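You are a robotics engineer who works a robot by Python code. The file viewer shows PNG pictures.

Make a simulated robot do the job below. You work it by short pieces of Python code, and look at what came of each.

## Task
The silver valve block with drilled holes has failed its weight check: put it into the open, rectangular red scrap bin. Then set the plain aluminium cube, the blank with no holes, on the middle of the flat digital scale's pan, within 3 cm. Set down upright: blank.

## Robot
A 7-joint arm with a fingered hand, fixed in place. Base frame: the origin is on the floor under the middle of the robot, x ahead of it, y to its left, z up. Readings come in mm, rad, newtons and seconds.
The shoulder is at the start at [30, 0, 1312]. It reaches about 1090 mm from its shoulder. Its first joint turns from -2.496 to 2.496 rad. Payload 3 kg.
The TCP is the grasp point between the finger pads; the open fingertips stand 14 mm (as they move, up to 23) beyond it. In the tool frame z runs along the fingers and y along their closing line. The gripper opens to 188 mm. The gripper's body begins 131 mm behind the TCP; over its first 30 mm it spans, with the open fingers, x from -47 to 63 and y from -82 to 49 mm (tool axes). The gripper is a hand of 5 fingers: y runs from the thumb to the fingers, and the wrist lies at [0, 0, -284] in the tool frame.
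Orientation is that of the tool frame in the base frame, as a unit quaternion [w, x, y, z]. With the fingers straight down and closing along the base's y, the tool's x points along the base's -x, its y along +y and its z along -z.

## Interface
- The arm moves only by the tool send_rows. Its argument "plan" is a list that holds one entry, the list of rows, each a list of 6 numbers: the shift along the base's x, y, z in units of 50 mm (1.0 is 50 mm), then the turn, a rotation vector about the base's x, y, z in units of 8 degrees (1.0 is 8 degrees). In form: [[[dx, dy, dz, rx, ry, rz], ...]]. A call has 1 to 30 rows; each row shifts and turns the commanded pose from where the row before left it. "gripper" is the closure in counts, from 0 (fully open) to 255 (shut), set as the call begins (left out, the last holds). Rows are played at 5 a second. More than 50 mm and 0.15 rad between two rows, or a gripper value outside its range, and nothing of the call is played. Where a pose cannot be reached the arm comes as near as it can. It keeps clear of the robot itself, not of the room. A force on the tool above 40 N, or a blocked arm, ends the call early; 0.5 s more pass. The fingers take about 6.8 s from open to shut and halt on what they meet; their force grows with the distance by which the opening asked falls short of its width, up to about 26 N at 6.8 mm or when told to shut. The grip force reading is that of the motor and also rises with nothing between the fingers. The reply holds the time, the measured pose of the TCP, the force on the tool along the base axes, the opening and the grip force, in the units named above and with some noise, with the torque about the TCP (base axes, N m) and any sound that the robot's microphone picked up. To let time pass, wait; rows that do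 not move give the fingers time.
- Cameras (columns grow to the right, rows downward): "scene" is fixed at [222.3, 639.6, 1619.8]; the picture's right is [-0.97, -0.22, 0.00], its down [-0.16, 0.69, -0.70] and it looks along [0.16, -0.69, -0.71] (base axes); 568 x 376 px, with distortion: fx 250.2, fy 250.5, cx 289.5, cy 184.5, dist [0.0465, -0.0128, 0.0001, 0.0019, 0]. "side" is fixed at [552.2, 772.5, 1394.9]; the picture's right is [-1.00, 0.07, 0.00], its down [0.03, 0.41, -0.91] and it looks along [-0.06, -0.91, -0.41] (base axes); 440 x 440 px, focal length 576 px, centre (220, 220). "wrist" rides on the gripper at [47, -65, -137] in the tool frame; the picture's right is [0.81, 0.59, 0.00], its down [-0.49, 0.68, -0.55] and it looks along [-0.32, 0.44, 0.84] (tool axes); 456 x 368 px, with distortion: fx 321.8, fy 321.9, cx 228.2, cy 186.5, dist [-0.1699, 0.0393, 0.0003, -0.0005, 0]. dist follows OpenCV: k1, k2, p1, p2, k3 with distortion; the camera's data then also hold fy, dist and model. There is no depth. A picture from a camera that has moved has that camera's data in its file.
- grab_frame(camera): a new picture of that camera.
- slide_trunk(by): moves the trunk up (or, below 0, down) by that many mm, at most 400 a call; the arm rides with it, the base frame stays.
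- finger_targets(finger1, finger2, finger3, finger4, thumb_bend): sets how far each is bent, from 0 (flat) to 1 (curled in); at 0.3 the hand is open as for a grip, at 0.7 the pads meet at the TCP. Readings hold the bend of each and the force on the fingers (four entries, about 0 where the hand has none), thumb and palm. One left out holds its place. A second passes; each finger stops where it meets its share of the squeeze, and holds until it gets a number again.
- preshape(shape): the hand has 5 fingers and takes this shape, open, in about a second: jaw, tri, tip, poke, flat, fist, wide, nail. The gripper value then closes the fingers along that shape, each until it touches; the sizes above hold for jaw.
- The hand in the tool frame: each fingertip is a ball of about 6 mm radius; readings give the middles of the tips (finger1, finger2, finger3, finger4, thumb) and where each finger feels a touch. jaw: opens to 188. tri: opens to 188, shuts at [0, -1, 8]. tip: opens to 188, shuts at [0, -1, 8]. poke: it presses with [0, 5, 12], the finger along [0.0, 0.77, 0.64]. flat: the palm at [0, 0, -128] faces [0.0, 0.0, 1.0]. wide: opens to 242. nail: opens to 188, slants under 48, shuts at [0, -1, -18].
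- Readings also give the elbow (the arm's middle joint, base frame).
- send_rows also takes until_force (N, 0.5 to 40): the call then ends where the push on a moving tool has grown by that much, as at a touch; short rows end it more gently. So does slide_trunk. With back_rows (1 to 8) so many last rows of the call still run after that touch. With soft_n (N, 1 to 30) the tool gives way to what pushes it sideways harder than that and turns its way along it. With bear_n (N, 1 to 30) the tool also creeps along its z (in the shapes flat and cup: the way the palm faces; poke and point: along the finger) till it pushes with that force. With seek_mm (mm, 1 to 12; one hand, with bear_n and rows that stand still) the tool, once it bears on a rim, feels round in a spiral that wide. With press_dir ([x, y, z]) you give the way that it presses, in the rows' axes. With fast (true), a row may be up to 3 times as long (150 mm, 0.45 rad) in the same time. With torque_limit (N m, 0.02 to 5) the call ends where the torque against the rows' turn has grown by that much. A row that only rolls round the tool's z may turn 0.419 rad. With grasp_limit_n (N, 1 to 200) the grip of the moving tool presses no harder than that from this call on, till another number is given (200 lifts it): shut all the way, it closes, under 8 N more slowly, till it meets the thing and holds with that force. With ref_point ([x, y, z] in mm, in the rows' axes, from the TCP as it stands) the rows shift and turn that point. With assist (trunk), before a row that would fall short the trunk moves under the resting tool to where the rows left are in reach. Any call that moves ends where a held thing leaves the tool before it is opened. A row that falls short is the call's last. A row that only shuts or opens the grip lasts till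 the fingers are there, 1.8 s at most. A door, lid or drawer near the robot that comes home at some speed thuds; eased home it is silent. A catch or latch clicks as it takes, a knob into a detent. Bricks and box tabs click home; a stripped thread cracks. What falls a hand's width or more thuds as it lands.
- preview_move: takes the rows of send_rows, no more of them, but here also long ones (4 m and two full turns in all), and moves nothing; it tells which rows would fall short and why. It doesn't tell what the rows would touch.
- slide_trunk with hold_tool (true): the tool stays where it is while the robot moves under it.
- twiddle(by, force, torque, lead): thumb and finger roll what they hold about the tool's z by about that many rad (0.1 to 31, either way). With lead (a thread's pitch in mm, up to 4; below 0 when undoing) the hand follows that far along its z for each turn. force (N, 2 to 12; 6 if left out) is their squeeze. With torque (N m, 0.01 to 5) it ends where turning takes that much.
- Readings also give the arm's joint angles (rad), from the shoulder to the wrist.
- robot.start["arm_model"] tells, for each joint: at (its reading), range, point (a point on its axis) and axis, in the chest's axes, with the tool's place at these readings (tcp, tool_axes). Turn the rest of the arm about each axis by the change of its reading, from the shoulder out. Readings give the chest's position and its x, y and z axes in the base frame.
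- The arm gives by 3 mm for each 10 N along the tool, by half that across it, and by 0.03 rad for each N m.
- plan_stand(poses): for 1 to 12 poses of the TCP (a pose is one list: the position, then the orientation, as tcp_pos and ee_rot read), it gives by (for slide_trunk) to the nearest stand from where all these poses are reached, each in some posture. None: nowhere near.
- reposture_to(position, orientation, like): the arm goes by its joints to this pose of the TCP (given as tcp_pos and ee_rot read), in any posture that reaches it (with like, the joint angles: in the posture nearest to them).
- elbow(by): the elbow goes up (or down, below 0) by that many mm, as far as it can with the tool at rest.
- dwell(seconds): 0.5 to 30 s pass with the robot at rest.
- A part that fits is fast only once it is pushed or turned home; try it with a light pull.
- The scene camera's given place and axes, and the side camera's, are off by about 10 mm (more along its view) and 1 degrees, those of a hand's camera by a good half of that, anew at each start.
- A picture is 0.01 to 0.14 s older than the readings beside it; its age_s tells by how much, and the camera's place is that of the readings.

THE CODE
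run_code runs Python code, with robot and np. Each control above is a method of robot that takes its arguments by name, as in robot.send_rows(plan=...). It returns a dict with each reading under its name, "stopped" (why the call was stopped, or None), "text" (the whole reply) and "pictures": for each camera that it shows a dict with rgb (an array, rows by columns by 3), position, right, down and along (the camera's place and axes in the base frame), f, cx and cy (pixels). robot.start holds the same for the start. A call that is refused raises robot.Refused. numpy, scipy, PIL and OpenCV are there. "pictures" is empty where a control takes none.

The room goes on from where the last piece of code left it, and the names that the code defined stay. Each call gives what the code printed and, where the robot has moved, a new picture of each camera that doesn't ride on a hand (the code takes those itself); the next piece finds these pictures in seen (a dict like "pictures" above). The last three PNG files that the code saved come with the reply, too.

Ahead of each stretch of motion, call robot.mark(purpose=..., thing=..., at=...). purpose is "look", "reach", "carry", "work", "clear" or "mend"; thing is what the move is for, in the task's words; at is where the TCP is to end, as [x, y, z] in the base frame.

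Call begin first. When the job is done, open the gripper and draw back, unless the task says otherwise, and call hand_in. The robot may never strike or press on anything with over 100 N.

Request:
begin()

```text
The code runs in /workdir/runs/start0.
clock: 0.0
tcp_pos: [408.1, -152.5, 1205.7]
ee_rot: [0.0, 0.0, 1.0, 0.0]
wrist_force: [0.4, -0.2, -0.3]
wrist_torque: [0.01, 0.0, -0.04]
gripper_width: 187.9
grip_force: 0.1
shape: jaw
bend: [0.3, 0.3, 0.3, 0.3, 0.3]
finger forces: [0.0, 0.1, 0.1, 0.0, 0.0, 0.1]
fingertips: [[94.6, -31.4, 7.6], [58.9, 81.1, 8.3], [-59.4, 81.0, 7.8], [-94.9, -30.8, 8.4], [0.3, -99.9, 8.5]]
joint angles: [0.304, 0.171, 0.124, 0.475, -0.321, 0.248, -1.759]
elbow: [285.9, -128.5, 1688.3]
trunk travel left (down, up): [-421.0, 69.0]
chest position: [-0.1, -1.0, 1395.9]
chest axes: [[1.0, 0.0, 0.0], [0.0, 1.0, 0.0], [0.0, 0.0, 1.0]]
at 0 s; pictures: scene, side
```

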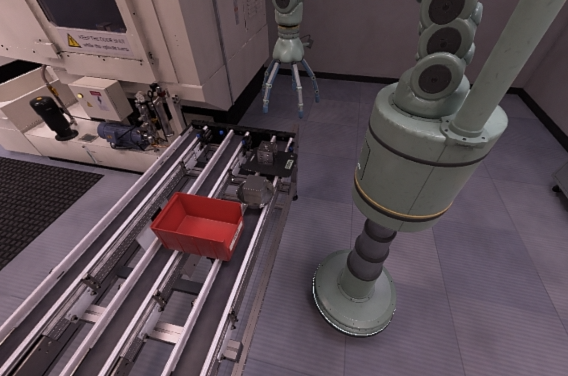

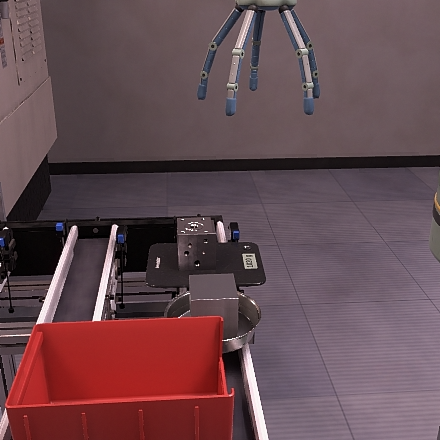

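```python
import cv2, json
from PIL import Image
print(robot.start.keys())
print(robot.start['arm_model'])
P={}
for c in ['scene','side','wrist']:
    r=robot.grab_frame(camera=c)
    P[c]=r['pictures'][c]
    print({k:v for k,v in P[c].items() if k!='rgb'})
def show(rgb,name,box=None,s=3):
    im=Image.fromarray(np.asarray(rgb).astype(np.uint8))
    if box: im=im.crop(box)
    im=im.resize((int(im.width*s),int(im.height*s)),Image.BICUBIC); im.save(name)
show(P['scene']['rgb'],'a.png',(140,110,320,280),6)
show(P['side']['rgb'],'b.png',(120,200,290,370),6)
show(P['wrist']['rgb'],'c.png',None,2.5)
```

```text
dict_keys(['stopped', 'text', 'clock', 'tcp_pos', 'ee_rot', 'wrist_force', 'wrist_torque', 'gripper_width', 'grip_force', 'shape', 'bend', 'finger forces', 'fingertips', 'joint angles', 'elbow', 'trunk travel left (down, up)', 'chest position', 'chest axes', 'pictures', 'arm_model'])
{'at': [0.30456, 0.17034, 0.12427, 0.47421, -0.32166, 0.24871, -1.75877], 'range': [[-2.46091, 2.46091], [-0.41888, 0.64577], [-0.62832, 0.62832], [-0.29671, 0.64577], [-2.86234, 2.86234], [-0.68068, 0.68068], [-3.00197, 3.00197]], 'point': [[30.0, 0.0, -85.0], [59.1, -9.2, 116.9], [113.2, -34.0, 222.2], [287.2, -129.7, 289.5], [327.6, -137.4, 245.0], [408.3, -152.7, 91.6], [408.3, -152.7, 31.6]], 'axis': [[0.0, 0.0, -1.0], [0.8995, 2.862, 0.0], [1.6642, -0.523, -0.9782], [1.6216, 3.5544, 0.8584], [0.667, -0.127, -0.7342], [0.561, 2.9471, -0.0001], [0.0004, -0.0001, -1.0]], 'slides': [False, False, False, False, False, False, False], 'tcp': [408.4, -152.8, -192.2], 'tool_axes': [[-1.0, 0.0001, -0.0004], [0.0001, 1.0, -0.0001], [0.0004, -0.0001, -1.0]]}
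{'position': array([ 222.3,  639.6, 1619.8]), 'right': array([-0.9749, -0.2225,  0.    ]), 'down': array([-0.158 ,  0.6923, -0.704 ]), 'along': array([ 0.1567, -0.6864, -0.7102]), 'f': 250.2, 'cx': 289.5, 'cy': 184.5, 'fy': 250.5, 'dist': array([ 0.0465, -0.0128,  0.0001,  0.0019,  0.    ]), 'model': 'radial', 'age_s': 0.039}
{'position': array([ 552.2,  772.5, 1394.9]), 'right': array([-0.9975,  0.0711,  0.    ]), 'down': array([ 0.0292,  0.4101, -0.9116]), 'along': array([-0.0648, -0.9093, -0.4112]), 'f': 575.8, 'cx': 220.0, 'cy': 220.0, 'age_s': 0.046}
{'position': array([ 361.8, -217.4, 1341.9]), 'right': array([-0.8096,  0.587 ,  0.0009]), 'down': array([0.492 , 0.6777, 0.5464]), 'along': array([ 0.3201,  0.4428, -0.8376]), 'f': 321.8, 'cx': 228.2, 'cy': 186.5, 'fy': 321.9, 'dist': array([-0.1699,  0.0393,  0.0003, -0.0005,  0.    ]), 'model': 'radial', 'age_s': 0.036}
at 0 s; pictures: a.png, b.png, c.png
```

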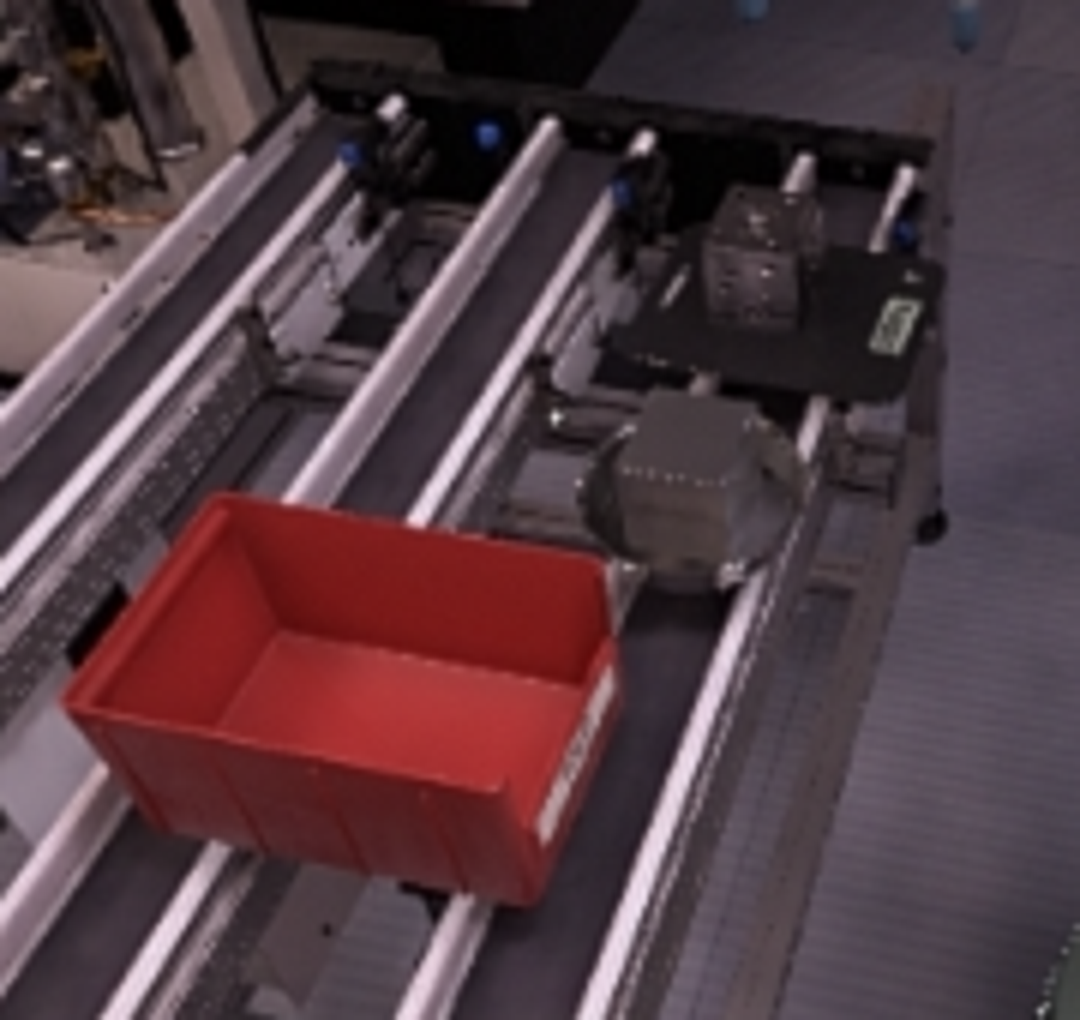

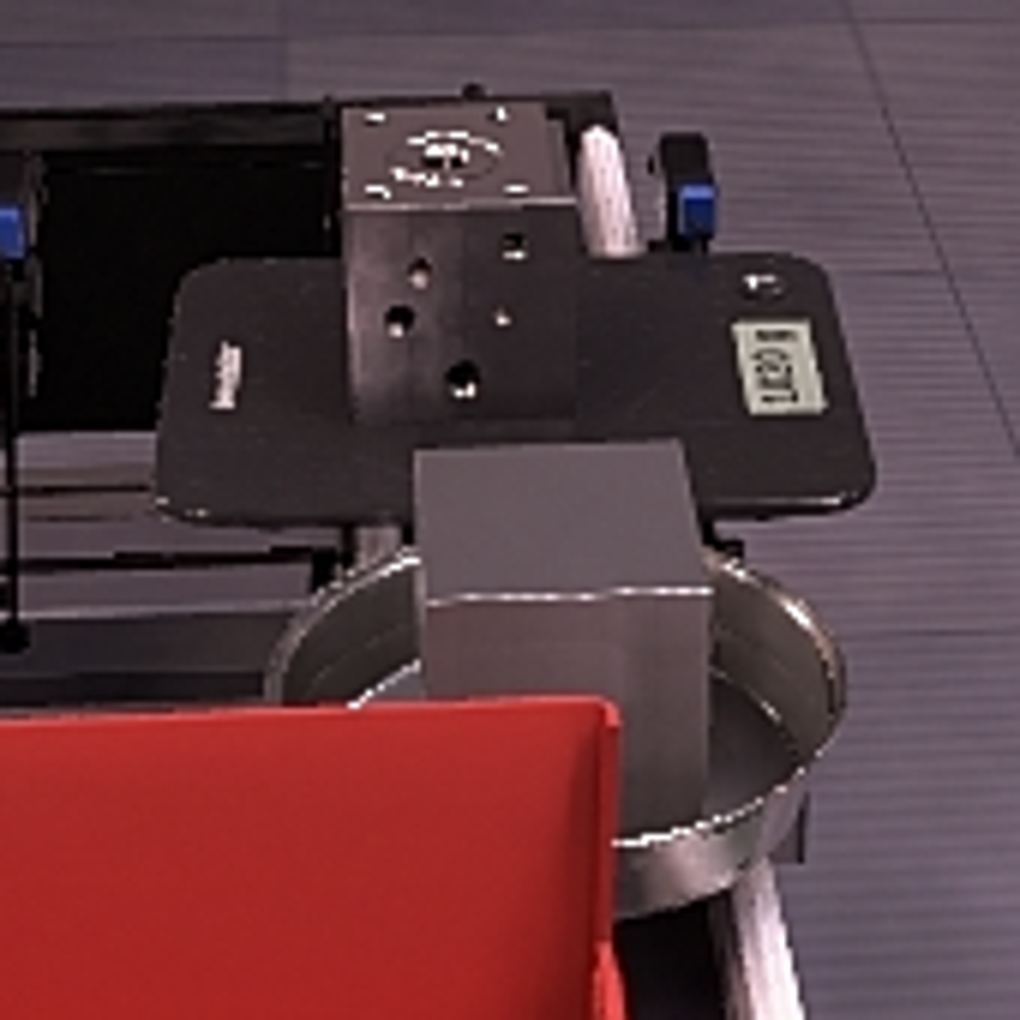

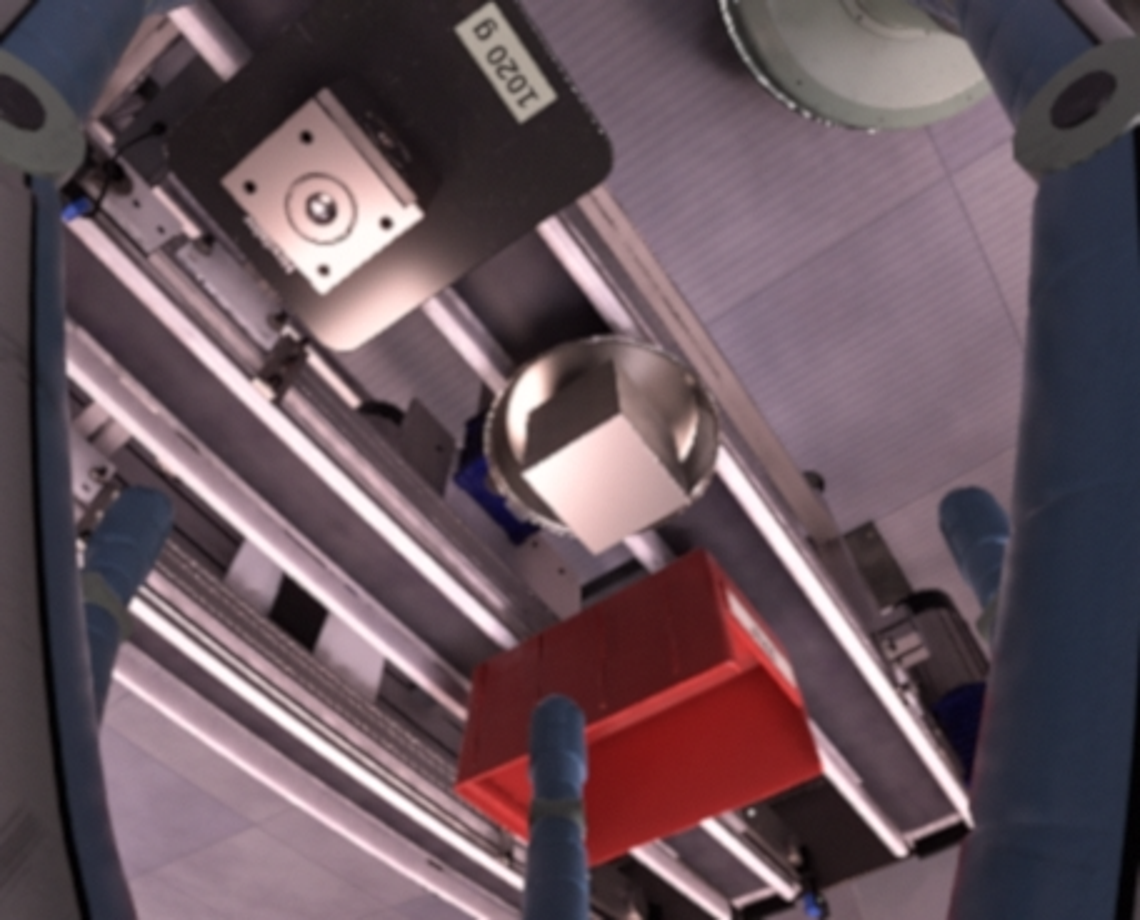

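```python
def avg(c,n=8):
    L=[robot.grab_frame(camera=c)['pictures'][c] for i in range(n)]
    p=dict(L[0]); p['rgb']=np.mean([np.asarray(l['rgb'],float) for l in L],0)
    for k in ['position','right','down','along']: p[k]=np.mean([l[k] for l in L],0)
    return p
for c in P: P[c]=avg(c)
P0=dict(P)
from PIL import ImageDraw
def show(rgb,name,box=None,s=3,gamma=1.0,grid=0,pts=None,lines=None):
    a=np.asarray(rgb,float); a=255*(np.clip(a,0,255)/255)**gamma
    im=Image.fromarray(a.astype(np.uint8))
    if box is None: box=(0,0,im.width,im.height)
    im=im.crop(box)
    im=im.resize((int(im.width*s),int(im.height*s)),Image.BICUBIC)
    d=ImageDraw.Draw(im)
    f=lambda u,v:((u+0.5-box[0])*s,(v+0.5-box[1])*s)
    if grid:
        for u in range((box[0]//grid+1)*grid,box[2],grid):
            x=f(u,0)[0]; d.line([(x,0),(x,8)],fill=(0,255,0)); d.text((x+2,8),str(u),fill=(0,255,0))
        for v in range((box[1]//grid+1)*grid,box[3],grid):
            y=f(0,v)[1]; d.line([(0,y),(8,y)],fill=(0,255,0)); d.text((10,y-5),str(v),fill=(0,255,0))
    if pts is not None:
        for u,v in pts:
            x,y=f(u,v); d.ellipse([x-3,y-3,x+3,y+3],outline=(0,255,255))
    if lines is not None:
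        for L in lines: d.line([f(*q) for q in L],fill=(0,255,0))
    im.save(name)
show(P['scene']['rgb'],'a.png',(225,130,305,215),12,0.6,10)
show(P['side']['rgb'],'b.png',(140,205,275,360),7,0.7,10)
show(P['wrist']['rgb'],'c.png',(55,0,305,235),4.5,0.8,10)
print(robot.dwell.__doc__)
```

```text
None
at 0 s; pictures: a.png, b.png, c.png
```

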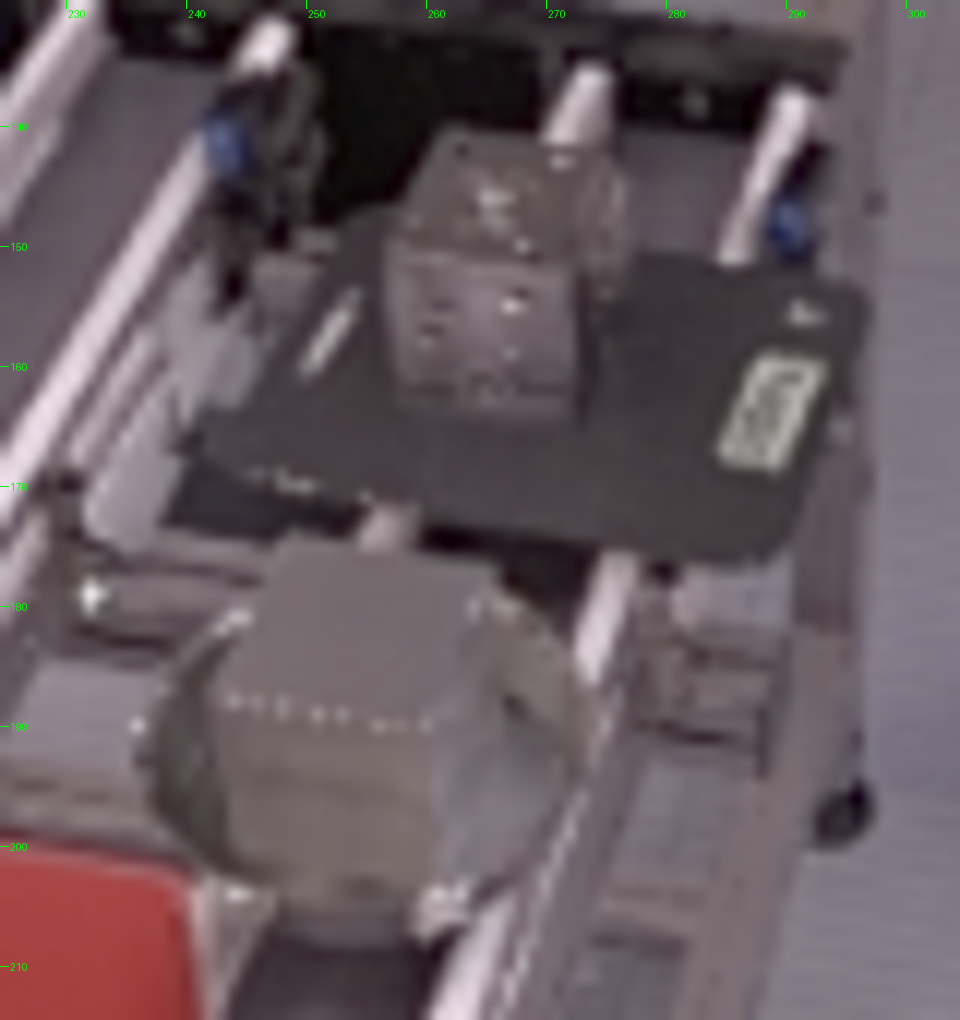

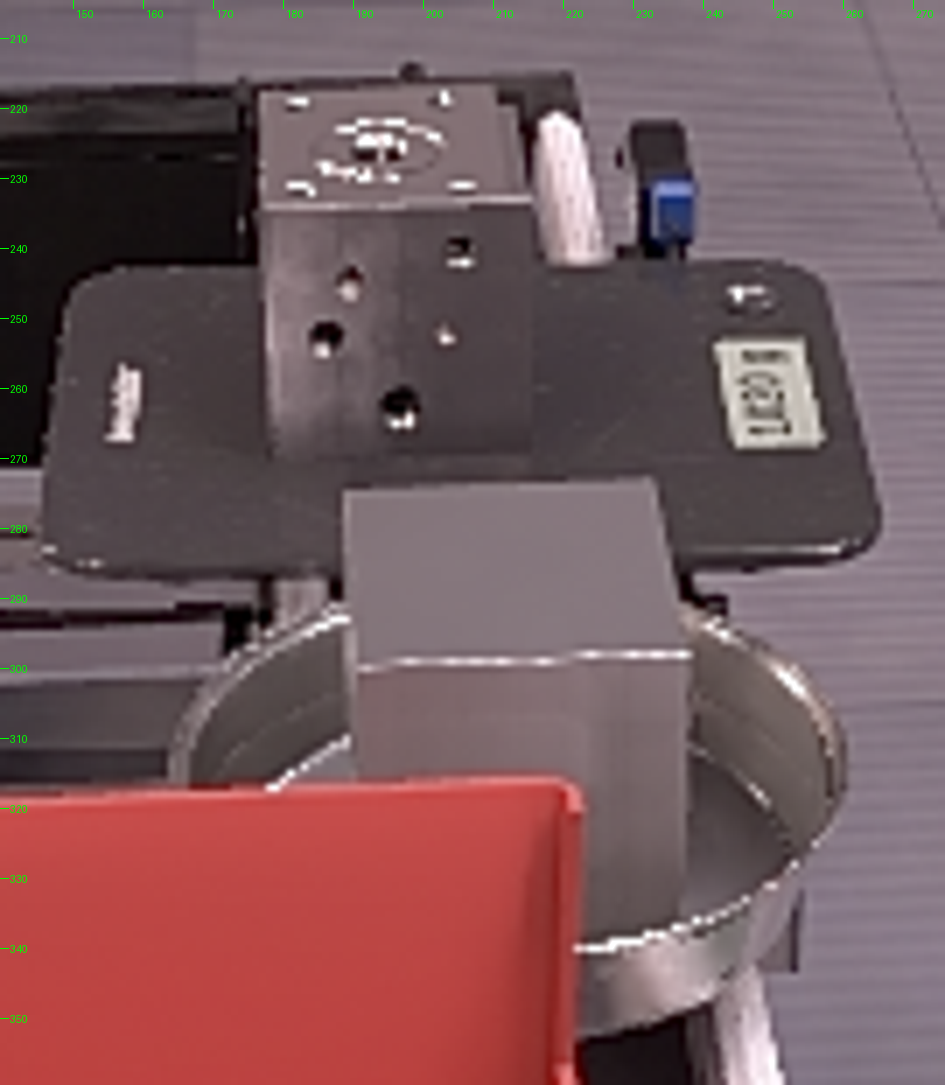

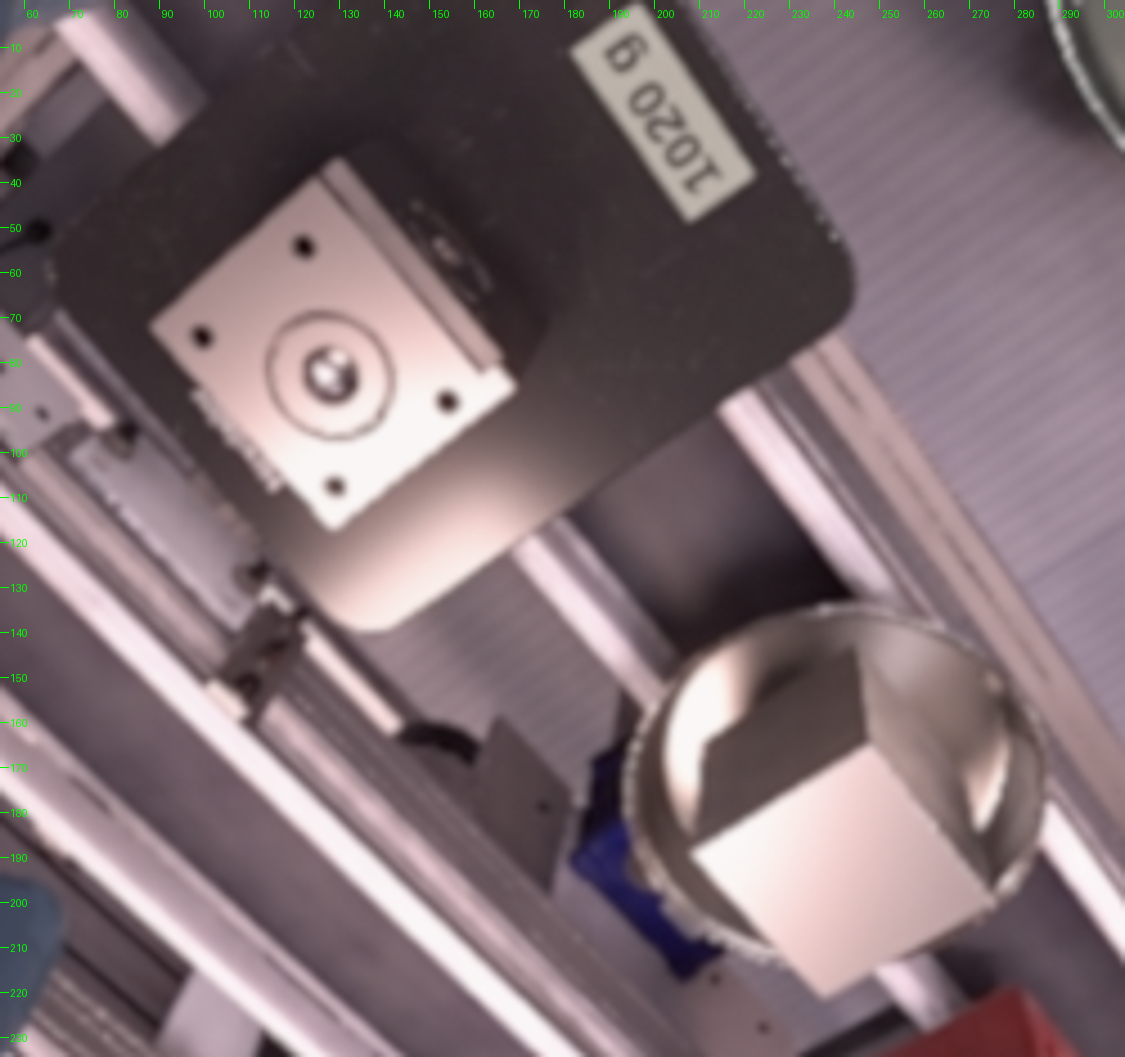

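```python
show(P['scene']['rgb'],'a.png',(140,180,260,270),9,0.7,10)
im1=np.asarray(P['side']['rgb']); 
show(im1,'t1.png',(185,60,335,130),7,0.7,10)
show(P['scene']['rgb'],'t2.png',(250,70,335,125),12,0.7,10)
a=Image.open('t1.png');b=Image.open('t2.png');c=Image.new('RGB',(1050,a.height+b.height));c.paste(a,(0,0));c.paste(b,(0,a.height));c.save('b.png');print(a.height)
show(P['wrist']['rgb'],'t1.png',(170,205,345,360),5,0.7,10)
show(P['side']['rgb'],'t2.png',(0,305,250,440),4,0.7,10)
a=Image.open('t1.png');b=Image.open('t2.png');c=Image.new('RGB',(1000,a.height+b.height));c.paste(a,(0,0));c.paste(b,(0,a.height));print(a.height)
import os; os.remove('t1.png'); os.remove('t2.png'); c.save('c.png')
```

```text
490
775
at 0 s; pictures: a.png, b.png, c.png
```

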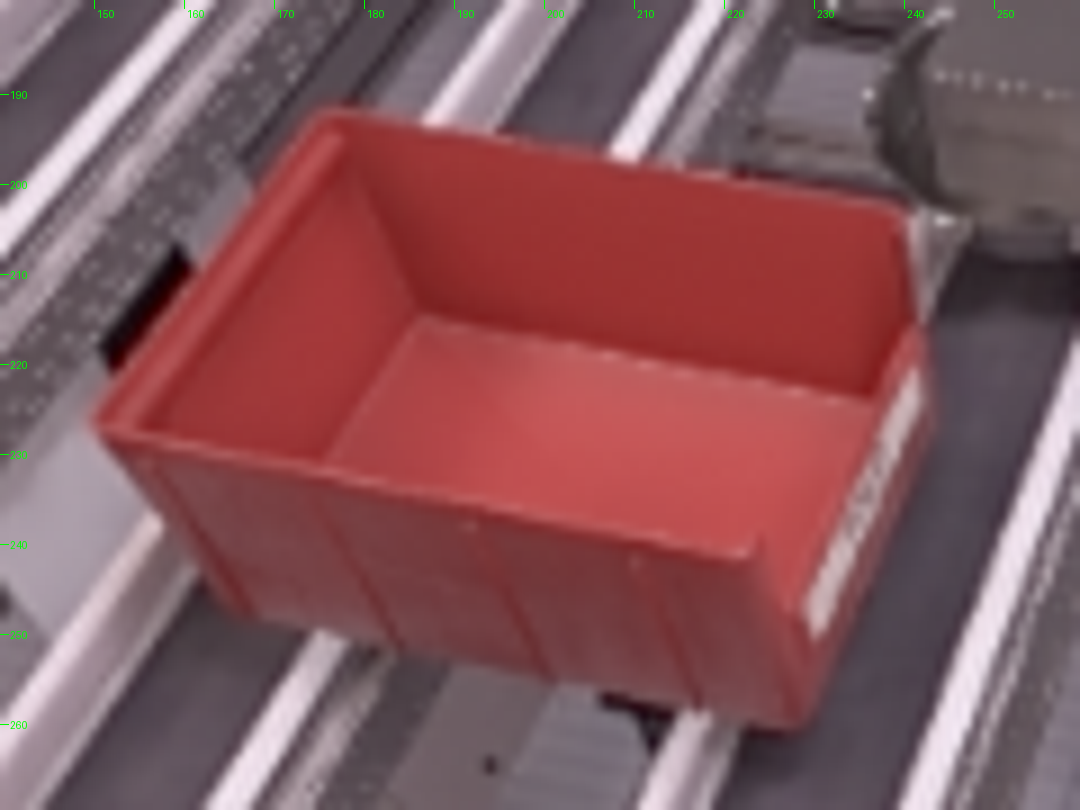

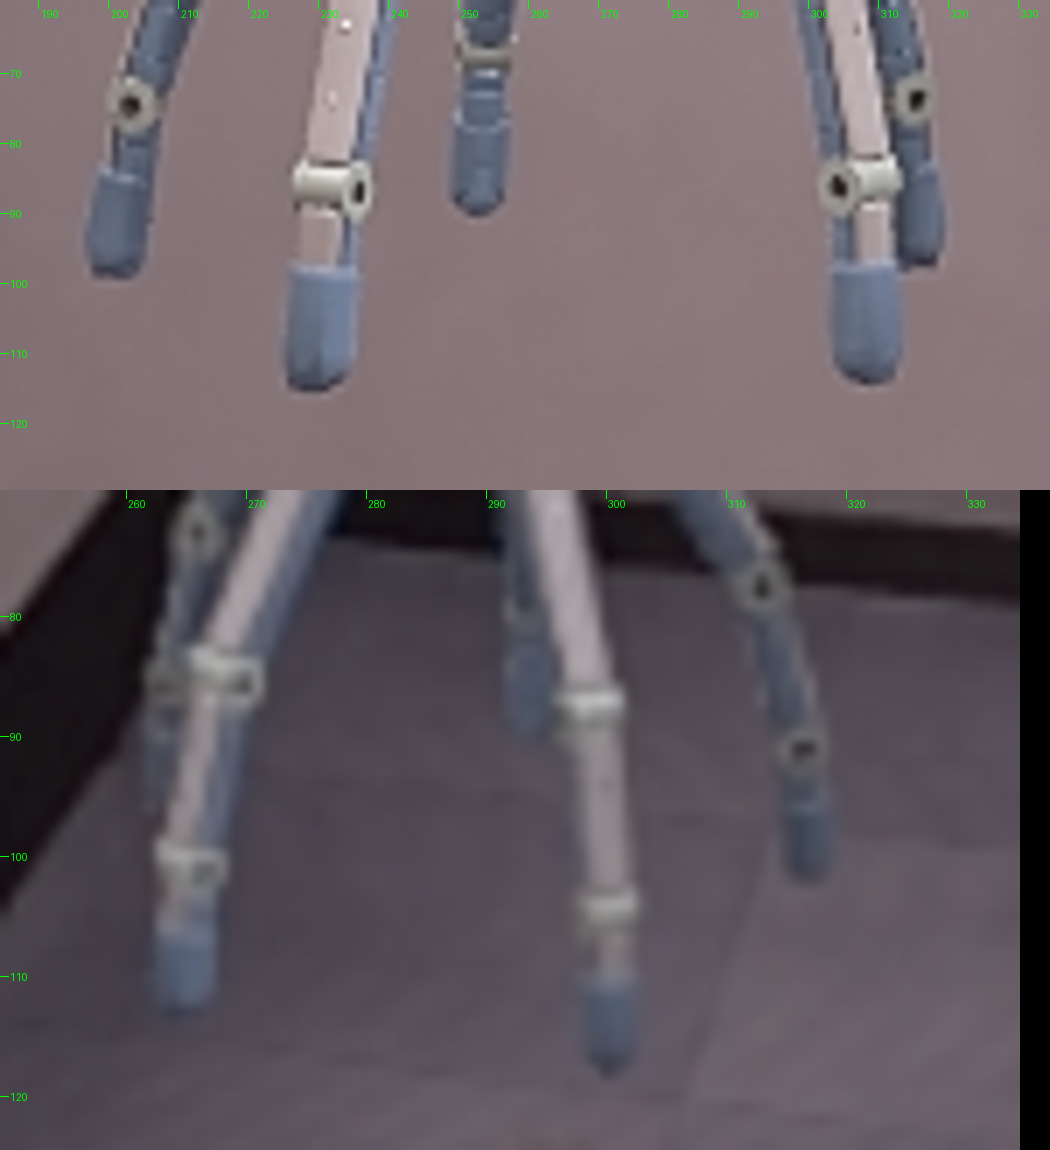

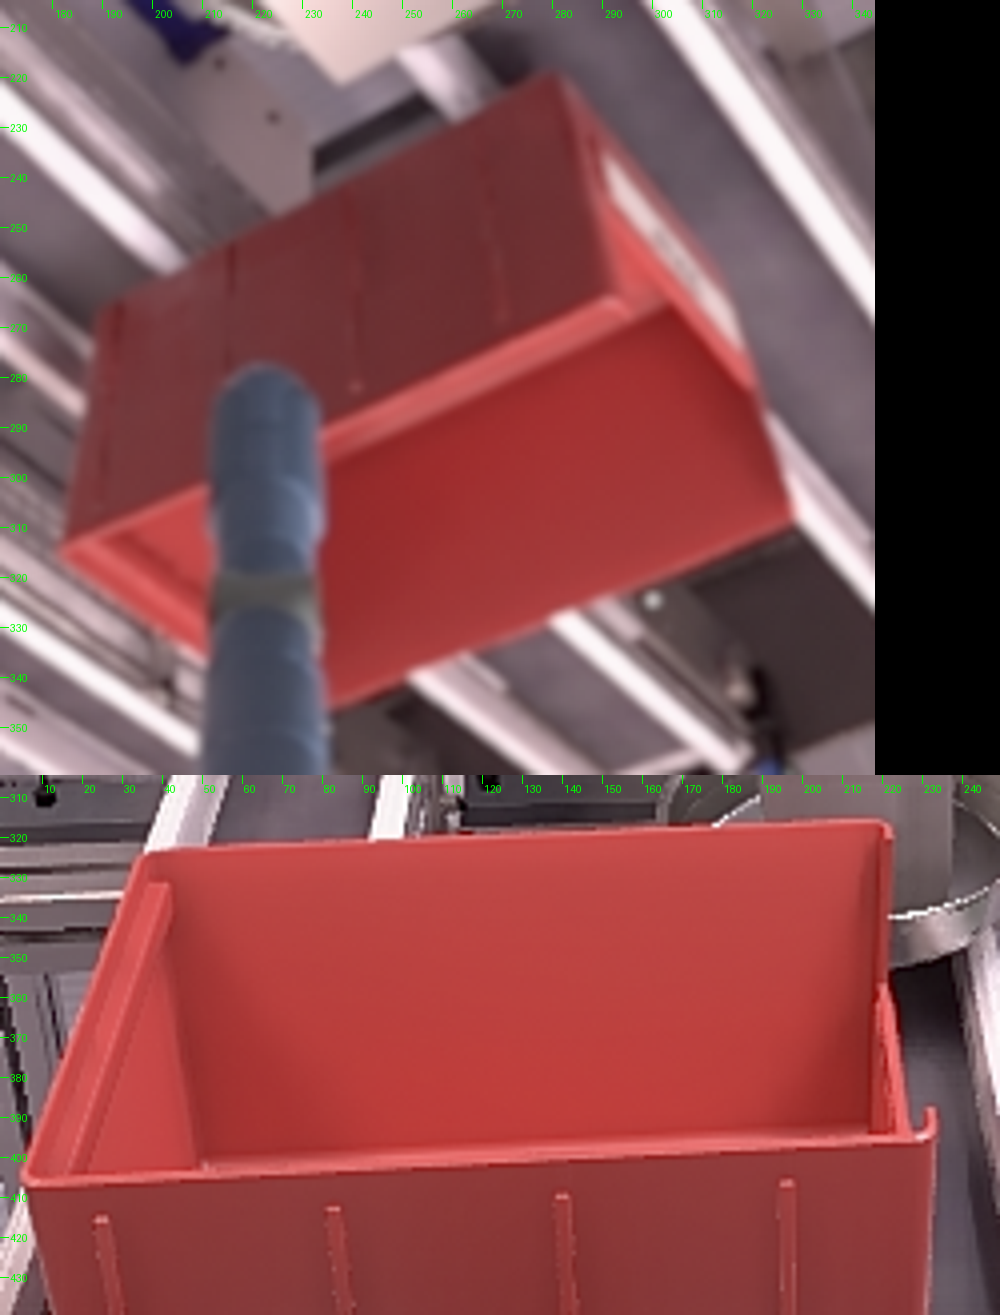

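```python
from scipy.spatial.transform import Rotation as Rot
from scipy.optimize import least_squares
def cam(p,d=np.zeros(6)):
    R=np.array([p['right'],p['down'],p['along']],float).T
    U,_,Vt=np.linalg.svd(R);R=U@Vt
    return np.array(p['position'])+R@d[:3], R@Rot.from_rotvec(d[3:]).as_matrix()
def KD(p):
    return np.array([[p['f'],0,p['cx']],[0,p.get('fy',p['f']),p['cy']],[0,0,1.]]), np.array(p.get('dist',np.zeros(5)),float)
def proj(p,X,d=np.zeros(6)):
    C,R=cam(p,d);K,D=KD(p)
    Xc=(np.atleast_2d(X)-C)@R
    return cv2.projectPoints(Xc.reshape(-1,1,3),np.zeros(3),np.zeros(3),K,D)[0].reshape(-1,2)
def ray(p,uv,d=np.zeros(6)):
    C,R=cam(p,d);K,D=KD(p)
    n=cv2.undistortPointsIter(np.array(uv,float).reshape(1,1,2),K,D,None,None,(3,50,1e-9)).ravel() if hasattr(cv2,'undistortPointsIter') else cv2.undistortPoints(np.array(uv,float).reshape(1,1,2),K,D).ravel()
    v=R@np.array([n[0],n[1],1]);return C,v/np.linalg.norm(v)
def onz(p,uv,z,d=np.zeros(6)):
    C,v=ray(p,uv,d);return C+v*(z-C[2])/v[2]
def tri(rays):
    A=np.zeros((3,3));b=np.zeros(3)
    for C,v in rays:
        M=np.eye(3)-np.outer(v,v);A+=M;b+=M@C
    return np.linalg.solve(A,b)
def cr(o,s): return lambda x,y:(o[0]+x/s-0.5,o[1]+y/s-0.5)
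W=cr((55,0),4.5);S=cr((140,205),7);C_=cr((225,130),12)
Wb=cr((170,205),5);Sb=cr((0,305-775/4),4);Cb=cr((140,180),9)
Sf=cr((185,60),7);Cf=cr((250,70-490/12),12);Wf=cr((0,0),2.5)
IM={'w0':(P0['wrist'],'wrist'),'s':(P0['side'],'side'),'c':(P0['scene'],'scene')}
obs={
'b+-':{'w0':W(149,326),'s':S(258,90),'c':C_(445,125)},
'b++':{'w0':W(332,531),'s':S(263,209),'c':C_(382,247)},
'b-+':{'w0':W(517,385),'s':S(533,201),'c':C_(574,262)},
'b--':{'w0':W(318,175),'s':S(495,84)},
'h+-':{'w0':W(202,337),'s':S(297,102)},
'h++':{'w0':W(335,486),'s':S(301,189)},
'h-+':{'w0':W(448,401),'s':S(461,186)},
'h--':{'w0':W(304,246),'s':S(443,98)},
'bb-+':{'w0':W(549,320),'s':S(531,452),'c':C_(577,422)},
'bb++':{'s':S(272,458),'c':C_(398,405)},
'c+-':{'w0':W(691,852),'s':S(343,491),'c':C_(285,535)},
'c--':{'w0':W(869,743),'s':S(653,478),'c':C_(497,563)},
'c-+':{'w0':W(995,903),'s':S(692,654),'c':C_(440,727)},
'c++':{'w0':W(826,1000),'s':S(357,666),'c':C_(212,697)},
'd+-':{'w0':W(570,50),'s':S(714,340),'c':C_(762,353)},
'd++':{'w0':W(691,223),'s':S(735,447),'c':C_(716,462)},
'd-+':{'w0':W(757,175),'s':S(824,445),'c':C_(782,470)},
'd--':{'w0':W(638,0),'s':S(803,338),'c':C_(828,360)},
'r+-':{'w0':Wb(57,549),'s':Sb(140,855),'c':Cb(320,107)},
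'r--':{'w0':Wb(614,296),'s':Sb(886,820),'c':Cb(902,203)},
'r-+':{'w0':Wb(797,520),'s':Sb(930,1141),'c':Cb(750,558)},
'r++':{'s':Sb(22,1186),'c':Cb(90,430)},
'rf+-':{'c':Cb(422,315),'s':Sb(204,1165)},
}
del obs['rf+-']
def RT(r):
    q=r['ee_rot'];return Rot.from_quat([q[1],q[2],q[3],q[0]]).as_matrix(),np.array(r['tcp_pos'],float)
R0,T0=RT(robot.start)
tips=np.array([[95,-31,8],[59,81,8],[-59,81,8],[-95,-31,8],[0,-100,8]])@R0.T+np.array([408.3,-152.6,1205.3])
known=[('s',0,Sf(920,246)),('s',1,Sf(868,358)),('s',2,Sf(318,366)),('s',3,Sf(115,255)),('s',4,Sf(479,194)),
('c',0,Cf(806,866)),('c',1,Cf(609,1056)),('c',2,Cf(185,994)),('c',4,Cf(527,726)),
('w0',1,Wf(970,511)),('w0',2,Wf(558,720)),('w0',3,Wf(143,513))]
for k,i,uv in known: print(k,i,np.round(proj(IM[k][0],tips[i])[0]-uv,1))
known=[(k,tips[i],uv) for k,i,uv in known]
def ba(obs,known,verbose=True):
    names=list(obs);cams=['wrist','side','scene']
    X0=np.array([tri([ray(IM[k][0],uv) for k,uv in obs[n].items()]) for n in names])
    sig={'wrist':np.r_[[4,4,6],[0.008]*3],'side':np.r_[[8,8,14],[0.014]*3],'scene':np.r_[[8,8,14],[0.014]*3]}
    def res(x):
        D={c:x[6*i:6*i+6]*sig[c] for i,c in enumerate(cams)};X=x[18:].reshape(-1,3)
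        r=[x[:18]]
        for n,Xi in zip(names,X):
            for k,uv in obs[n].items(): r.append((proj(IM[k][0],Xi,D[IM[k][1]])[0]-uv)/(1.0 if n[0]=='r' else 0.5))
        for k,Xi,uv in known: r.append((proj(IM[k][0],Xi,D[IM[k][1]])[0]-uv)/(2.5 if k[0]=='w' else 0.8))
        return np.concatenate(r)
    s=least_squares(res,np.r_[np.zeros(18),X0.ravel()],loss='soft_l1')
    D={c:s.x[6*i:6*i+6]*sig[c] for i,c in enumerate(cams)};X=dict(zip(names,s.x[18:].reshape(-1,3)))
    if verbose:
        print('cost',s.cost)
        for c in D: print(c,D[c][:3].round(1),np.degrees(D[c][3:]).round(2))
        for n in names: print(n,X[n].round(1),{k:(proj(IM[k][0],X[n],D[IM[k][1]])[0]-uv).round(1).tolist() for k,uv in obs[n].items()})
    return D,X
D,X=ba(obs,known)
```

```text
s 0 [ 5.6 -5.2]
s 1 [ 6.6 -5.5]
s 2 [ 6.7 -5.4]
s 3 [ 7.5 -4.8]
s 4 [ 6.9 -4.9]
c 0 [-0.1  1.5]
c 1 [-0.  1.]
c 2 [0.1 1.9]
c 4 [0.7 1.7]
w0 1 [2.3 5.7]
w0 2 [5.5 2.4]
w0 3 [10.5  4.8]
cost 11.652365939764435
wrist [2.5 2.9 3.5] [-0.02  0.31 -0.25]
side [ 0.7 -4.4  8.2] [0.32 0.65 0.02]
scene [-4.9 -2.   7. ] [-0.32  0.34  0.1 ]
b+- [ 549.6 -241.5  955.7] {'w0': [-0.1, 0.0], 's': [0.2, 0.0], 'c': [-0.1, 0.1]}
b++ [ 550.  -167.5  955.3] {'w0': [0.1, -0.1], 's': [-0.2, -0.1], 'c': [0.0, 0.0]}
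b-+ [ 480.4 -167.6  955.2] {'w0': [-0.1, -0.0], 's': [0.1, -0.2], 'c': [-0.2, 1.0]}
b-- [ 485.5 -240.9  955.8] {'w0': [0.0, -0.0], 's': [-0.0, -0.0]}
h+- [ 539.4 -230.   956.9] {'w0': [-0.0, 0.0], 's': [0.1, 0.0]}
h++ [ 539.7 -176.8  956. ] {'w0': [0.0, -0.0], 's': [-0.0, -0.0]}
h-+ [ 498.2 -175.6  955.9] {'w0': [-0.1, 0.1], 's': [0.2, 0.1]}
h-- [ 500.3 -229.9  956.9] {'w0': [0.0, -0.0], 's': [-0.0, -0.0]}
bb-+ [ 481.2 -168.9  881.5] {'w0': [0.0, -0.0], 's': [-0.2, -0.2], 'c': [0.2, 0.7]}
bb++ [ 549.1 -163.2  885.3] {'s': [-0.0, -0.0], 'c': [0.0, 0.0]}
c+- [533.9 -20.4 954.7] {'w0': [-0.0, 0.1], 's': [-0.0, 0.1], 'c': [0.4, -0.3]}
c-- [465.  -20.7 955.2] {'w0': [0.1, -0.1], 's': [-0.2, -0.0], 'c': [-0.1, -0.0]}
c-+ [464.4  53.3 955.2] {'w0': [0.2, -0.2], 's': [-0.1, -0.1], 'c': [-0.9, 0.2]}
c++ [533.1  54.3 955.7] {'w0': [-0.1, 0.1], 's': [0.2, 0.1], 'c': [-0.1, -0.2]}
d+- [ 425.5 -227.3  882. ] {'w0': [-0.0, 0.0], 's': [0.1, 0.1], 'c': [-0.1, -0.2]}
d++ [ 427.3 -166.2  881.6] {'w0': [0.1, 0.0], 's': [-0.1, 0.1], 'c': [0.3, -0.5]}
d-+ [ 403.  -166.   881.3] {'w0': [-0.1, 0.1], 's': [0.2, 0.1], 'c': [0.2, -0.3]}
d-- [ 400.9 -226.5  882.4] {'w0': [0.1, -0.1], 's': [-0.1, -0.1], 'c': [-0.3, 0.1]}
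r+- [728.1 151.9 989.6] {'w0': [-0.1, 0.2], 's': [-0.1, 0.0], 'c': [0.8, 0.2]}
r-- [497.6 151.  990.5] {'w0': [-0.4, 0.3], 's': [0.1, -0.0], 'c': [0.9, 0.5]}
r-+ [498.7 298.7 990.1] {'w0': [0.4, -0.3], 's': [-0.0, -0.0], 'c': [-0.8, -0.2]}
r++ [725.3 300.7 992.7] {'s': [0.0, 0.0], 'c': [-0.1, -0.1]}
at 0 s; pictures: none, as the robot has not moved
```

```python
w,s_,c_=P0['wrist'],P0['side'],P0['scene']
print('scale side');
for q in [(66,305),(42,540),(130,265),(760,260),(828,290),(881,515),(150,570),(780,555)]: print(q,onz(s_,S(*q),882,D['side']).round(1))
print('scale wrist')
for q in [(55,270),(290,580),(450,585),(790,358),(835,235),(700,20),(200,108)]: print(q,onz(w,W(*q),882,D['wrist']).round(1))
print('cube bottom')
for z in [865,870,875,880,885]: print(z,onz(w,W(856,645),z,D['wrist']).round(1),onz(w,W(706,745),z,D['wrist']).round(1))
print('bin floor')
for z in [860,870,880,890]: print(z,[onz(c_,Cb(*q),z,D['scene']).round(0)[:2].tolist() for q in [(422,315),(870,402),(325,462),(238,615),(800,733)]],[onz(w,Wb(*q),z,D['wrist']).round(0)[:2].tolist() for q in [(555,70),(98,312),(670,305)]])
print('dish rim')
for z in [895,900,905,910,915,920]:
    out=[]
    for pp,dd,f,qs in [(w,D['wrist'],W,[(628,790),(660,690),(740,628),(840,607),(940,630),(1010,685),(1045,770),(1030,850),(660,895),(740,950)]),(s_,D['side'],S,[(335,619),(215,690),(176,770),(720,622),(800,685),(842,765),(800,862),(700,925),(590,949)])]:
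        Q=np.array([onz(pp,f(*q),z,dd)[:2] for q in qs])
        sol=least_squares(lambda x:np.linalg.norm(Q-x[:2],axis=1)-x[2],[500,10,70]);out.append((sol.x.round(1).tolist(),round(sol.cost,1)))
    print(z,out)
print('bin lip',tri([ray(w,Wb(757,388),D['wrist']),ray(c_,Cb(790,603),D['scene'])]),tri([ray(s_,Sb(882,985),D['side']),ray(c_,Cb(918,326),D['scene'])]))
```

```text
scale side
(66, 305) [ 605.7 -262.5  882. ]
(42, 540) [ 607.6 -130.5  882. ]
(130, 265) [ 588.1 -286.9  882. ]
(760, 260) [ 406.4 -276.9  882. ]
(828, 290) [ 389.5 -256.2  882. ]
(881, 515) [ 394.2 -127.4  882. ]
(150, 570) [ 580.3 -113.6  882. ]
(780, 555) [ 422.6 -109.3  882. ]
scale wrist
(55, 270) [ 596.7 -279.5  882. ]
(290, 580) [ 610.6 -155.   882. ]
(450, 585) [ 566.6 -119.9  882. ]
(790, 358) [ 427.2 -114.7  882. ]
(835, 235) [ 393.9 -137.9  882. ]
(700, 20) [ 390.1 -211.5  882. ]
(200, 108) [ 524.1 -283.9  882. ]
cube bottom
865 [470.5 -12.3 865. ] [539.6 -10.9 865. ]
870 [469.4 -14.4 870. ] [537.8 -13.  870. ]
875 [468.3 -16.5 875. ] [535.9 -15.1 875. ]
880 [467.1 -18.6 880. ] [534.  -17.2 880. ]
885 [466.  -20.7 885. ] [532.2 -19.3 885. ]
bin floor
860 [[732.0, 150.0], [534.0, 151.0], [732.0, 224.0], [728.0, 292.0], [506.0, 292.0]] [[505.0, 162.0], [733.0, 163.0], [530.0, 306.0]]
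870 [[725.0, 156.0], [530.0, 158.0], [726.0, 230.0], [721.0, 297.0], [502.0, 297.0]] [[502.0, 154.0], [725.0, 155.0], [526.0, 296.0]]
880 [[718.0, 163.0], [525.0, 164.0], [719.0, 235.0], [715.0, 301.0], [498.0, 301.0]] [[499.0, 146.0], [718.0, 148.0], [523.0, 285.0]]
890 [[712.0, 169.0], [521.0, 170.0], [712.0, 240.0], [708.0, 306.0], [495.0, 306.0]] [[496.0, 139.0], [710.0, 140.0], [519.0, 274.0]]
dish rim
895 [([504.7, 22.3, 76.1], np.float64(1.5)), ([497.6, -2.6, 74.4], np.float64(4.0))]
900 [([503.1, 19.7, 75.2], np.float64(1.4)), ([498.1, 5.1, 73.6], np.float64(3.9))]
905 [([501.5, 17.1, 74.4], np.float64(1.4)), ([498.7, 12.7, 72.9], np.float64(3.8))]
910 [([499.9, 14.4, 73.5], np.float64(1.4)), ([499.2, 20.4, 72.1], np.float64(3.8))]
915 [([498.3, 11.8, 72.7], np.float64(1.3)), ([499.7, 28.0, 71.4], np.float64(3.7))]
920 [([496.7, 9.2, 71.8], np.float64(1.3)), ([500.3, 35.7, 70.6], np.float64(3.6))]
bin lip [497.43657983 284.65989211 938.65586328] [499.1722485  161.41141687 934.14015866]
at 0 s; pictures: none, as the robot has not moved
```

```python
show(P0['side']['rgb'],'a.png',(180,0,340,130),7,0.7,10)
show(P0['scene']['rgb'],'b.png',(240,0,340,130),8,0.7,10)
print(robot.start['text'])
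for pos in [[515,-204,930],[515,-204,1100],[612,225,1100],[612,225,920],[499,17,935]]:
    for yaw in [0,90,-90]:
        R=Rot.from_euler('z',yaw,degrees=True)*Rot.from_matrix(R0);q=R.as_quat();q=[q[3],*q[:3]]
        r=robot.plan_stand(poses=[[*pos,*map(float,q)]]);print(pos,yaw,r['text'][:150])
```

```text
clock: 0.0
tcp_pos: [408.1, -152.5, 1205.7]
ee_rot: [0.0, 0.0, 1.0, 0.0]
wrist_force: [0.4, -0.2, -0.3]
wrist_torque: [0.01, 0.0, -0.04]
gripper_width: 187.9
grip_force: 0.1
shape: jaw
bend: [0.3, 0.3, 0.3, 0.3, 0.3]
finger forces: [0.0, 0.1, 0.1, 0.0, 0.0, 0.1]
fingertips: [[94.6, -31.4, 7.6], [58.9, 81.1, 8.3], [-59.4, 81.0, 7.8], [-94.9, -30.8, 8.4], [0.3, -99.9, 8.5]]
joint angles: [0.304, 0.171, 0.124, 0.475, -0.321, 0.248, -1.759]
elbow: [285.9, -128.5, 1688.3]
trunk travel left (down, up): [-421.0, 69.0]
chest position: [-0.1, -1.0, 1395.9]
chest axes: [[1.0, 0.0, 0.0], [0.0, 1.0, 0.0], [0.0, 0.0, 1.0]]
[515, -204, 930] 0 by: 0.0
[515, -204, 930] 90 by: 0.0
[515, -204, 930] -90 by: 0.0
[515, -204, 1100] 0 by: 0.0
[515, -204, 1100] 90 by: 0.0
[515, -204, 1100] -90 by: 0.0
[612, 225, 1100] 0 by: 0.0
[612, 225, 1100] 90 by: 0.0
[612, 225, 1100] -90 by: 0.0
[612, 225, 920] 0 by: -100.0
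[612, 225, 920] 90 by: -100.0
[612, 225, 920] -90 by: -100.0
[499, 17, 935] 0 by: 0.0
[499, 17, 935] 90 by: 0.0
[499, 17, 935] -90 by: 0.0
at 0 s; pictures: scene, side, a.png, b.png
```

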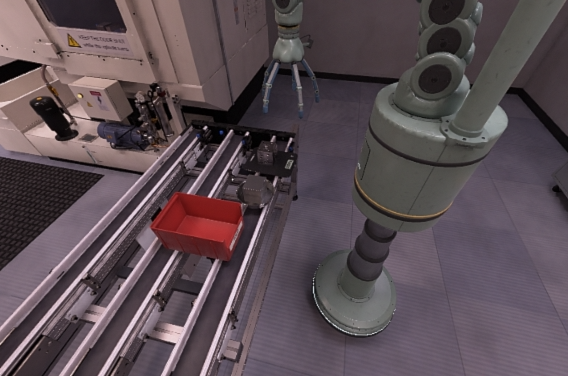

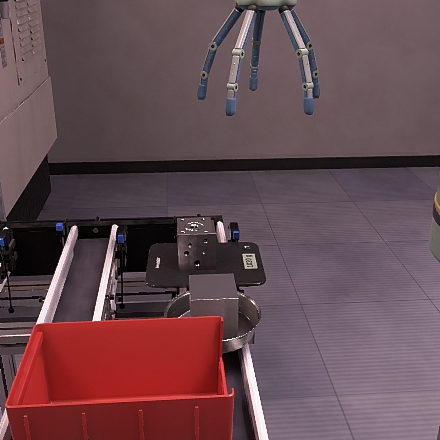

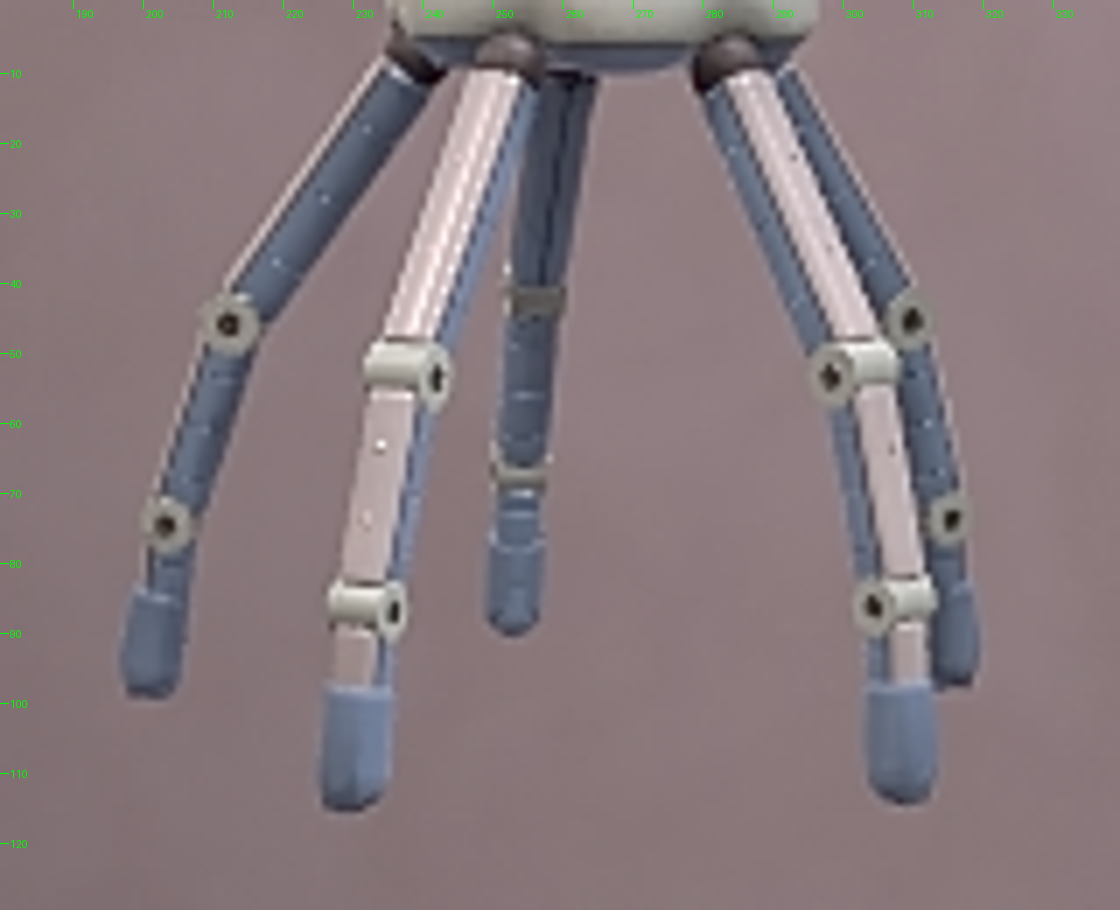

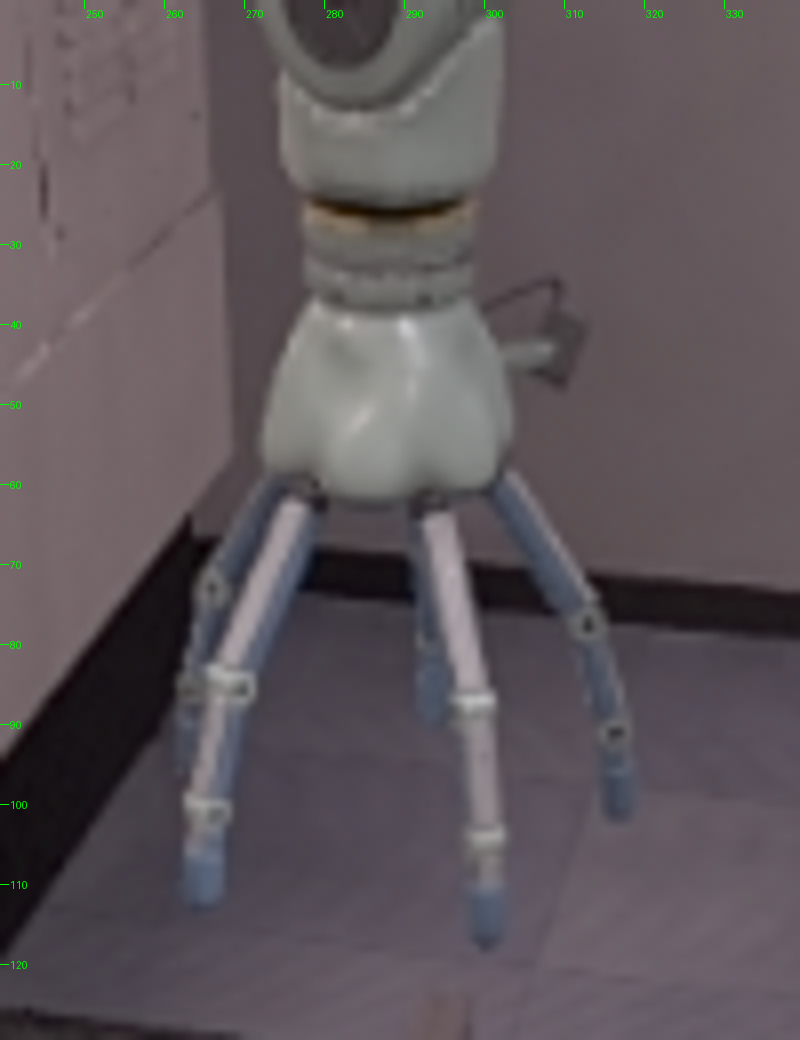

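```python
def path(pts,step=40,rad=50,ease=True):
    pts=[np.array(p,float) for p in pts];Q=[pts[0]]
    for a,b,c in zip(pts,pts[1:],pts[2:]):
        la,lc=np.linalg.norm(b-a),np.linalg.norm(c-b);r=min(rad,la/2,lc/2)
        p0=b+(a-b)*r/la;p2=b+(c-b)*r/lc
        for t in np.linspace(0,1,15):Q.append((1-t)**2*p0+2*t*(1-t)*b+t*t*p2)
    Q.append(pts[-1]);Q=np.array(Q)
    s=np.r_[0,np.cumsum(np.linalg.norm(np.diff(Q,axis=0),axis=1))]
    n=1
    while True:
        k=np.arange(n);wt=np.minimum(1,np.minimum(k+1,n-k)/3) if ease else np.ones(n)
        if wt.sum()*step>=s[-1]:break
        n+=1
    u=np.r_[0,np.cumsum(wt)]/wt.sum()*s[-1]
    return np.array([np.interp(u,s,Q[:,i]) for i in range(3)]).T
def rows(Pp,yaw=0):
    d=np.diff(Pp,axis=0);L=np.linalg.norm(d,axis=1);L=L/L.sum()
    return [[*map(float,d[i]/50),0.,0.,float(yaw*L[i]/8)] for i in range(len(d))]
for off in [80,110,140]:
    wp=np.array([T0-[0,0,off],[515,-200,1000],[515,-200,925],[515,-200,1070],[610,228,1070],[610,228,910],[610,228,1040],[499,21,1040],[499,21,930],[499,21,1000],[507,-197,1000],[507,-197,925],[507,-197,1080]])
    r=robot.preview_move(plan=[rows(wp)]);print(off,r['text'])
```

```text
80 every row is in reach
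fingertips at the last pose, as now bent (base frame): [[412.0, -228.0, 1151.0], [448.0, -116.0, 1151.0], [566.0, -116.0, 1152.0], [602.0, -228.0, 1152.0], [507.0, -297.0, 1152.0]]
110 every row is in reach
fingertips at the last pose, as now bent (base frame): [[412.0, -228.0, 1181.0], [448.0, -116.0, 1181.0], [566.0, -116.0, 1182.0], [602.0, -228.0, 1182.0], [507.0, -297.0, 1182.0]]
140 every row is in reach
fingertips at the last pose, as now bent (base frame): [[412.0, -228.0, 1211.0], [448.0, -116.0, 1211.0], [566.0, -116.0, 1212.0], [602.0, -228.0, 1212.0], [507.0, -297.0, 1212.0]]
at 0 s; pictures: scene, side
```

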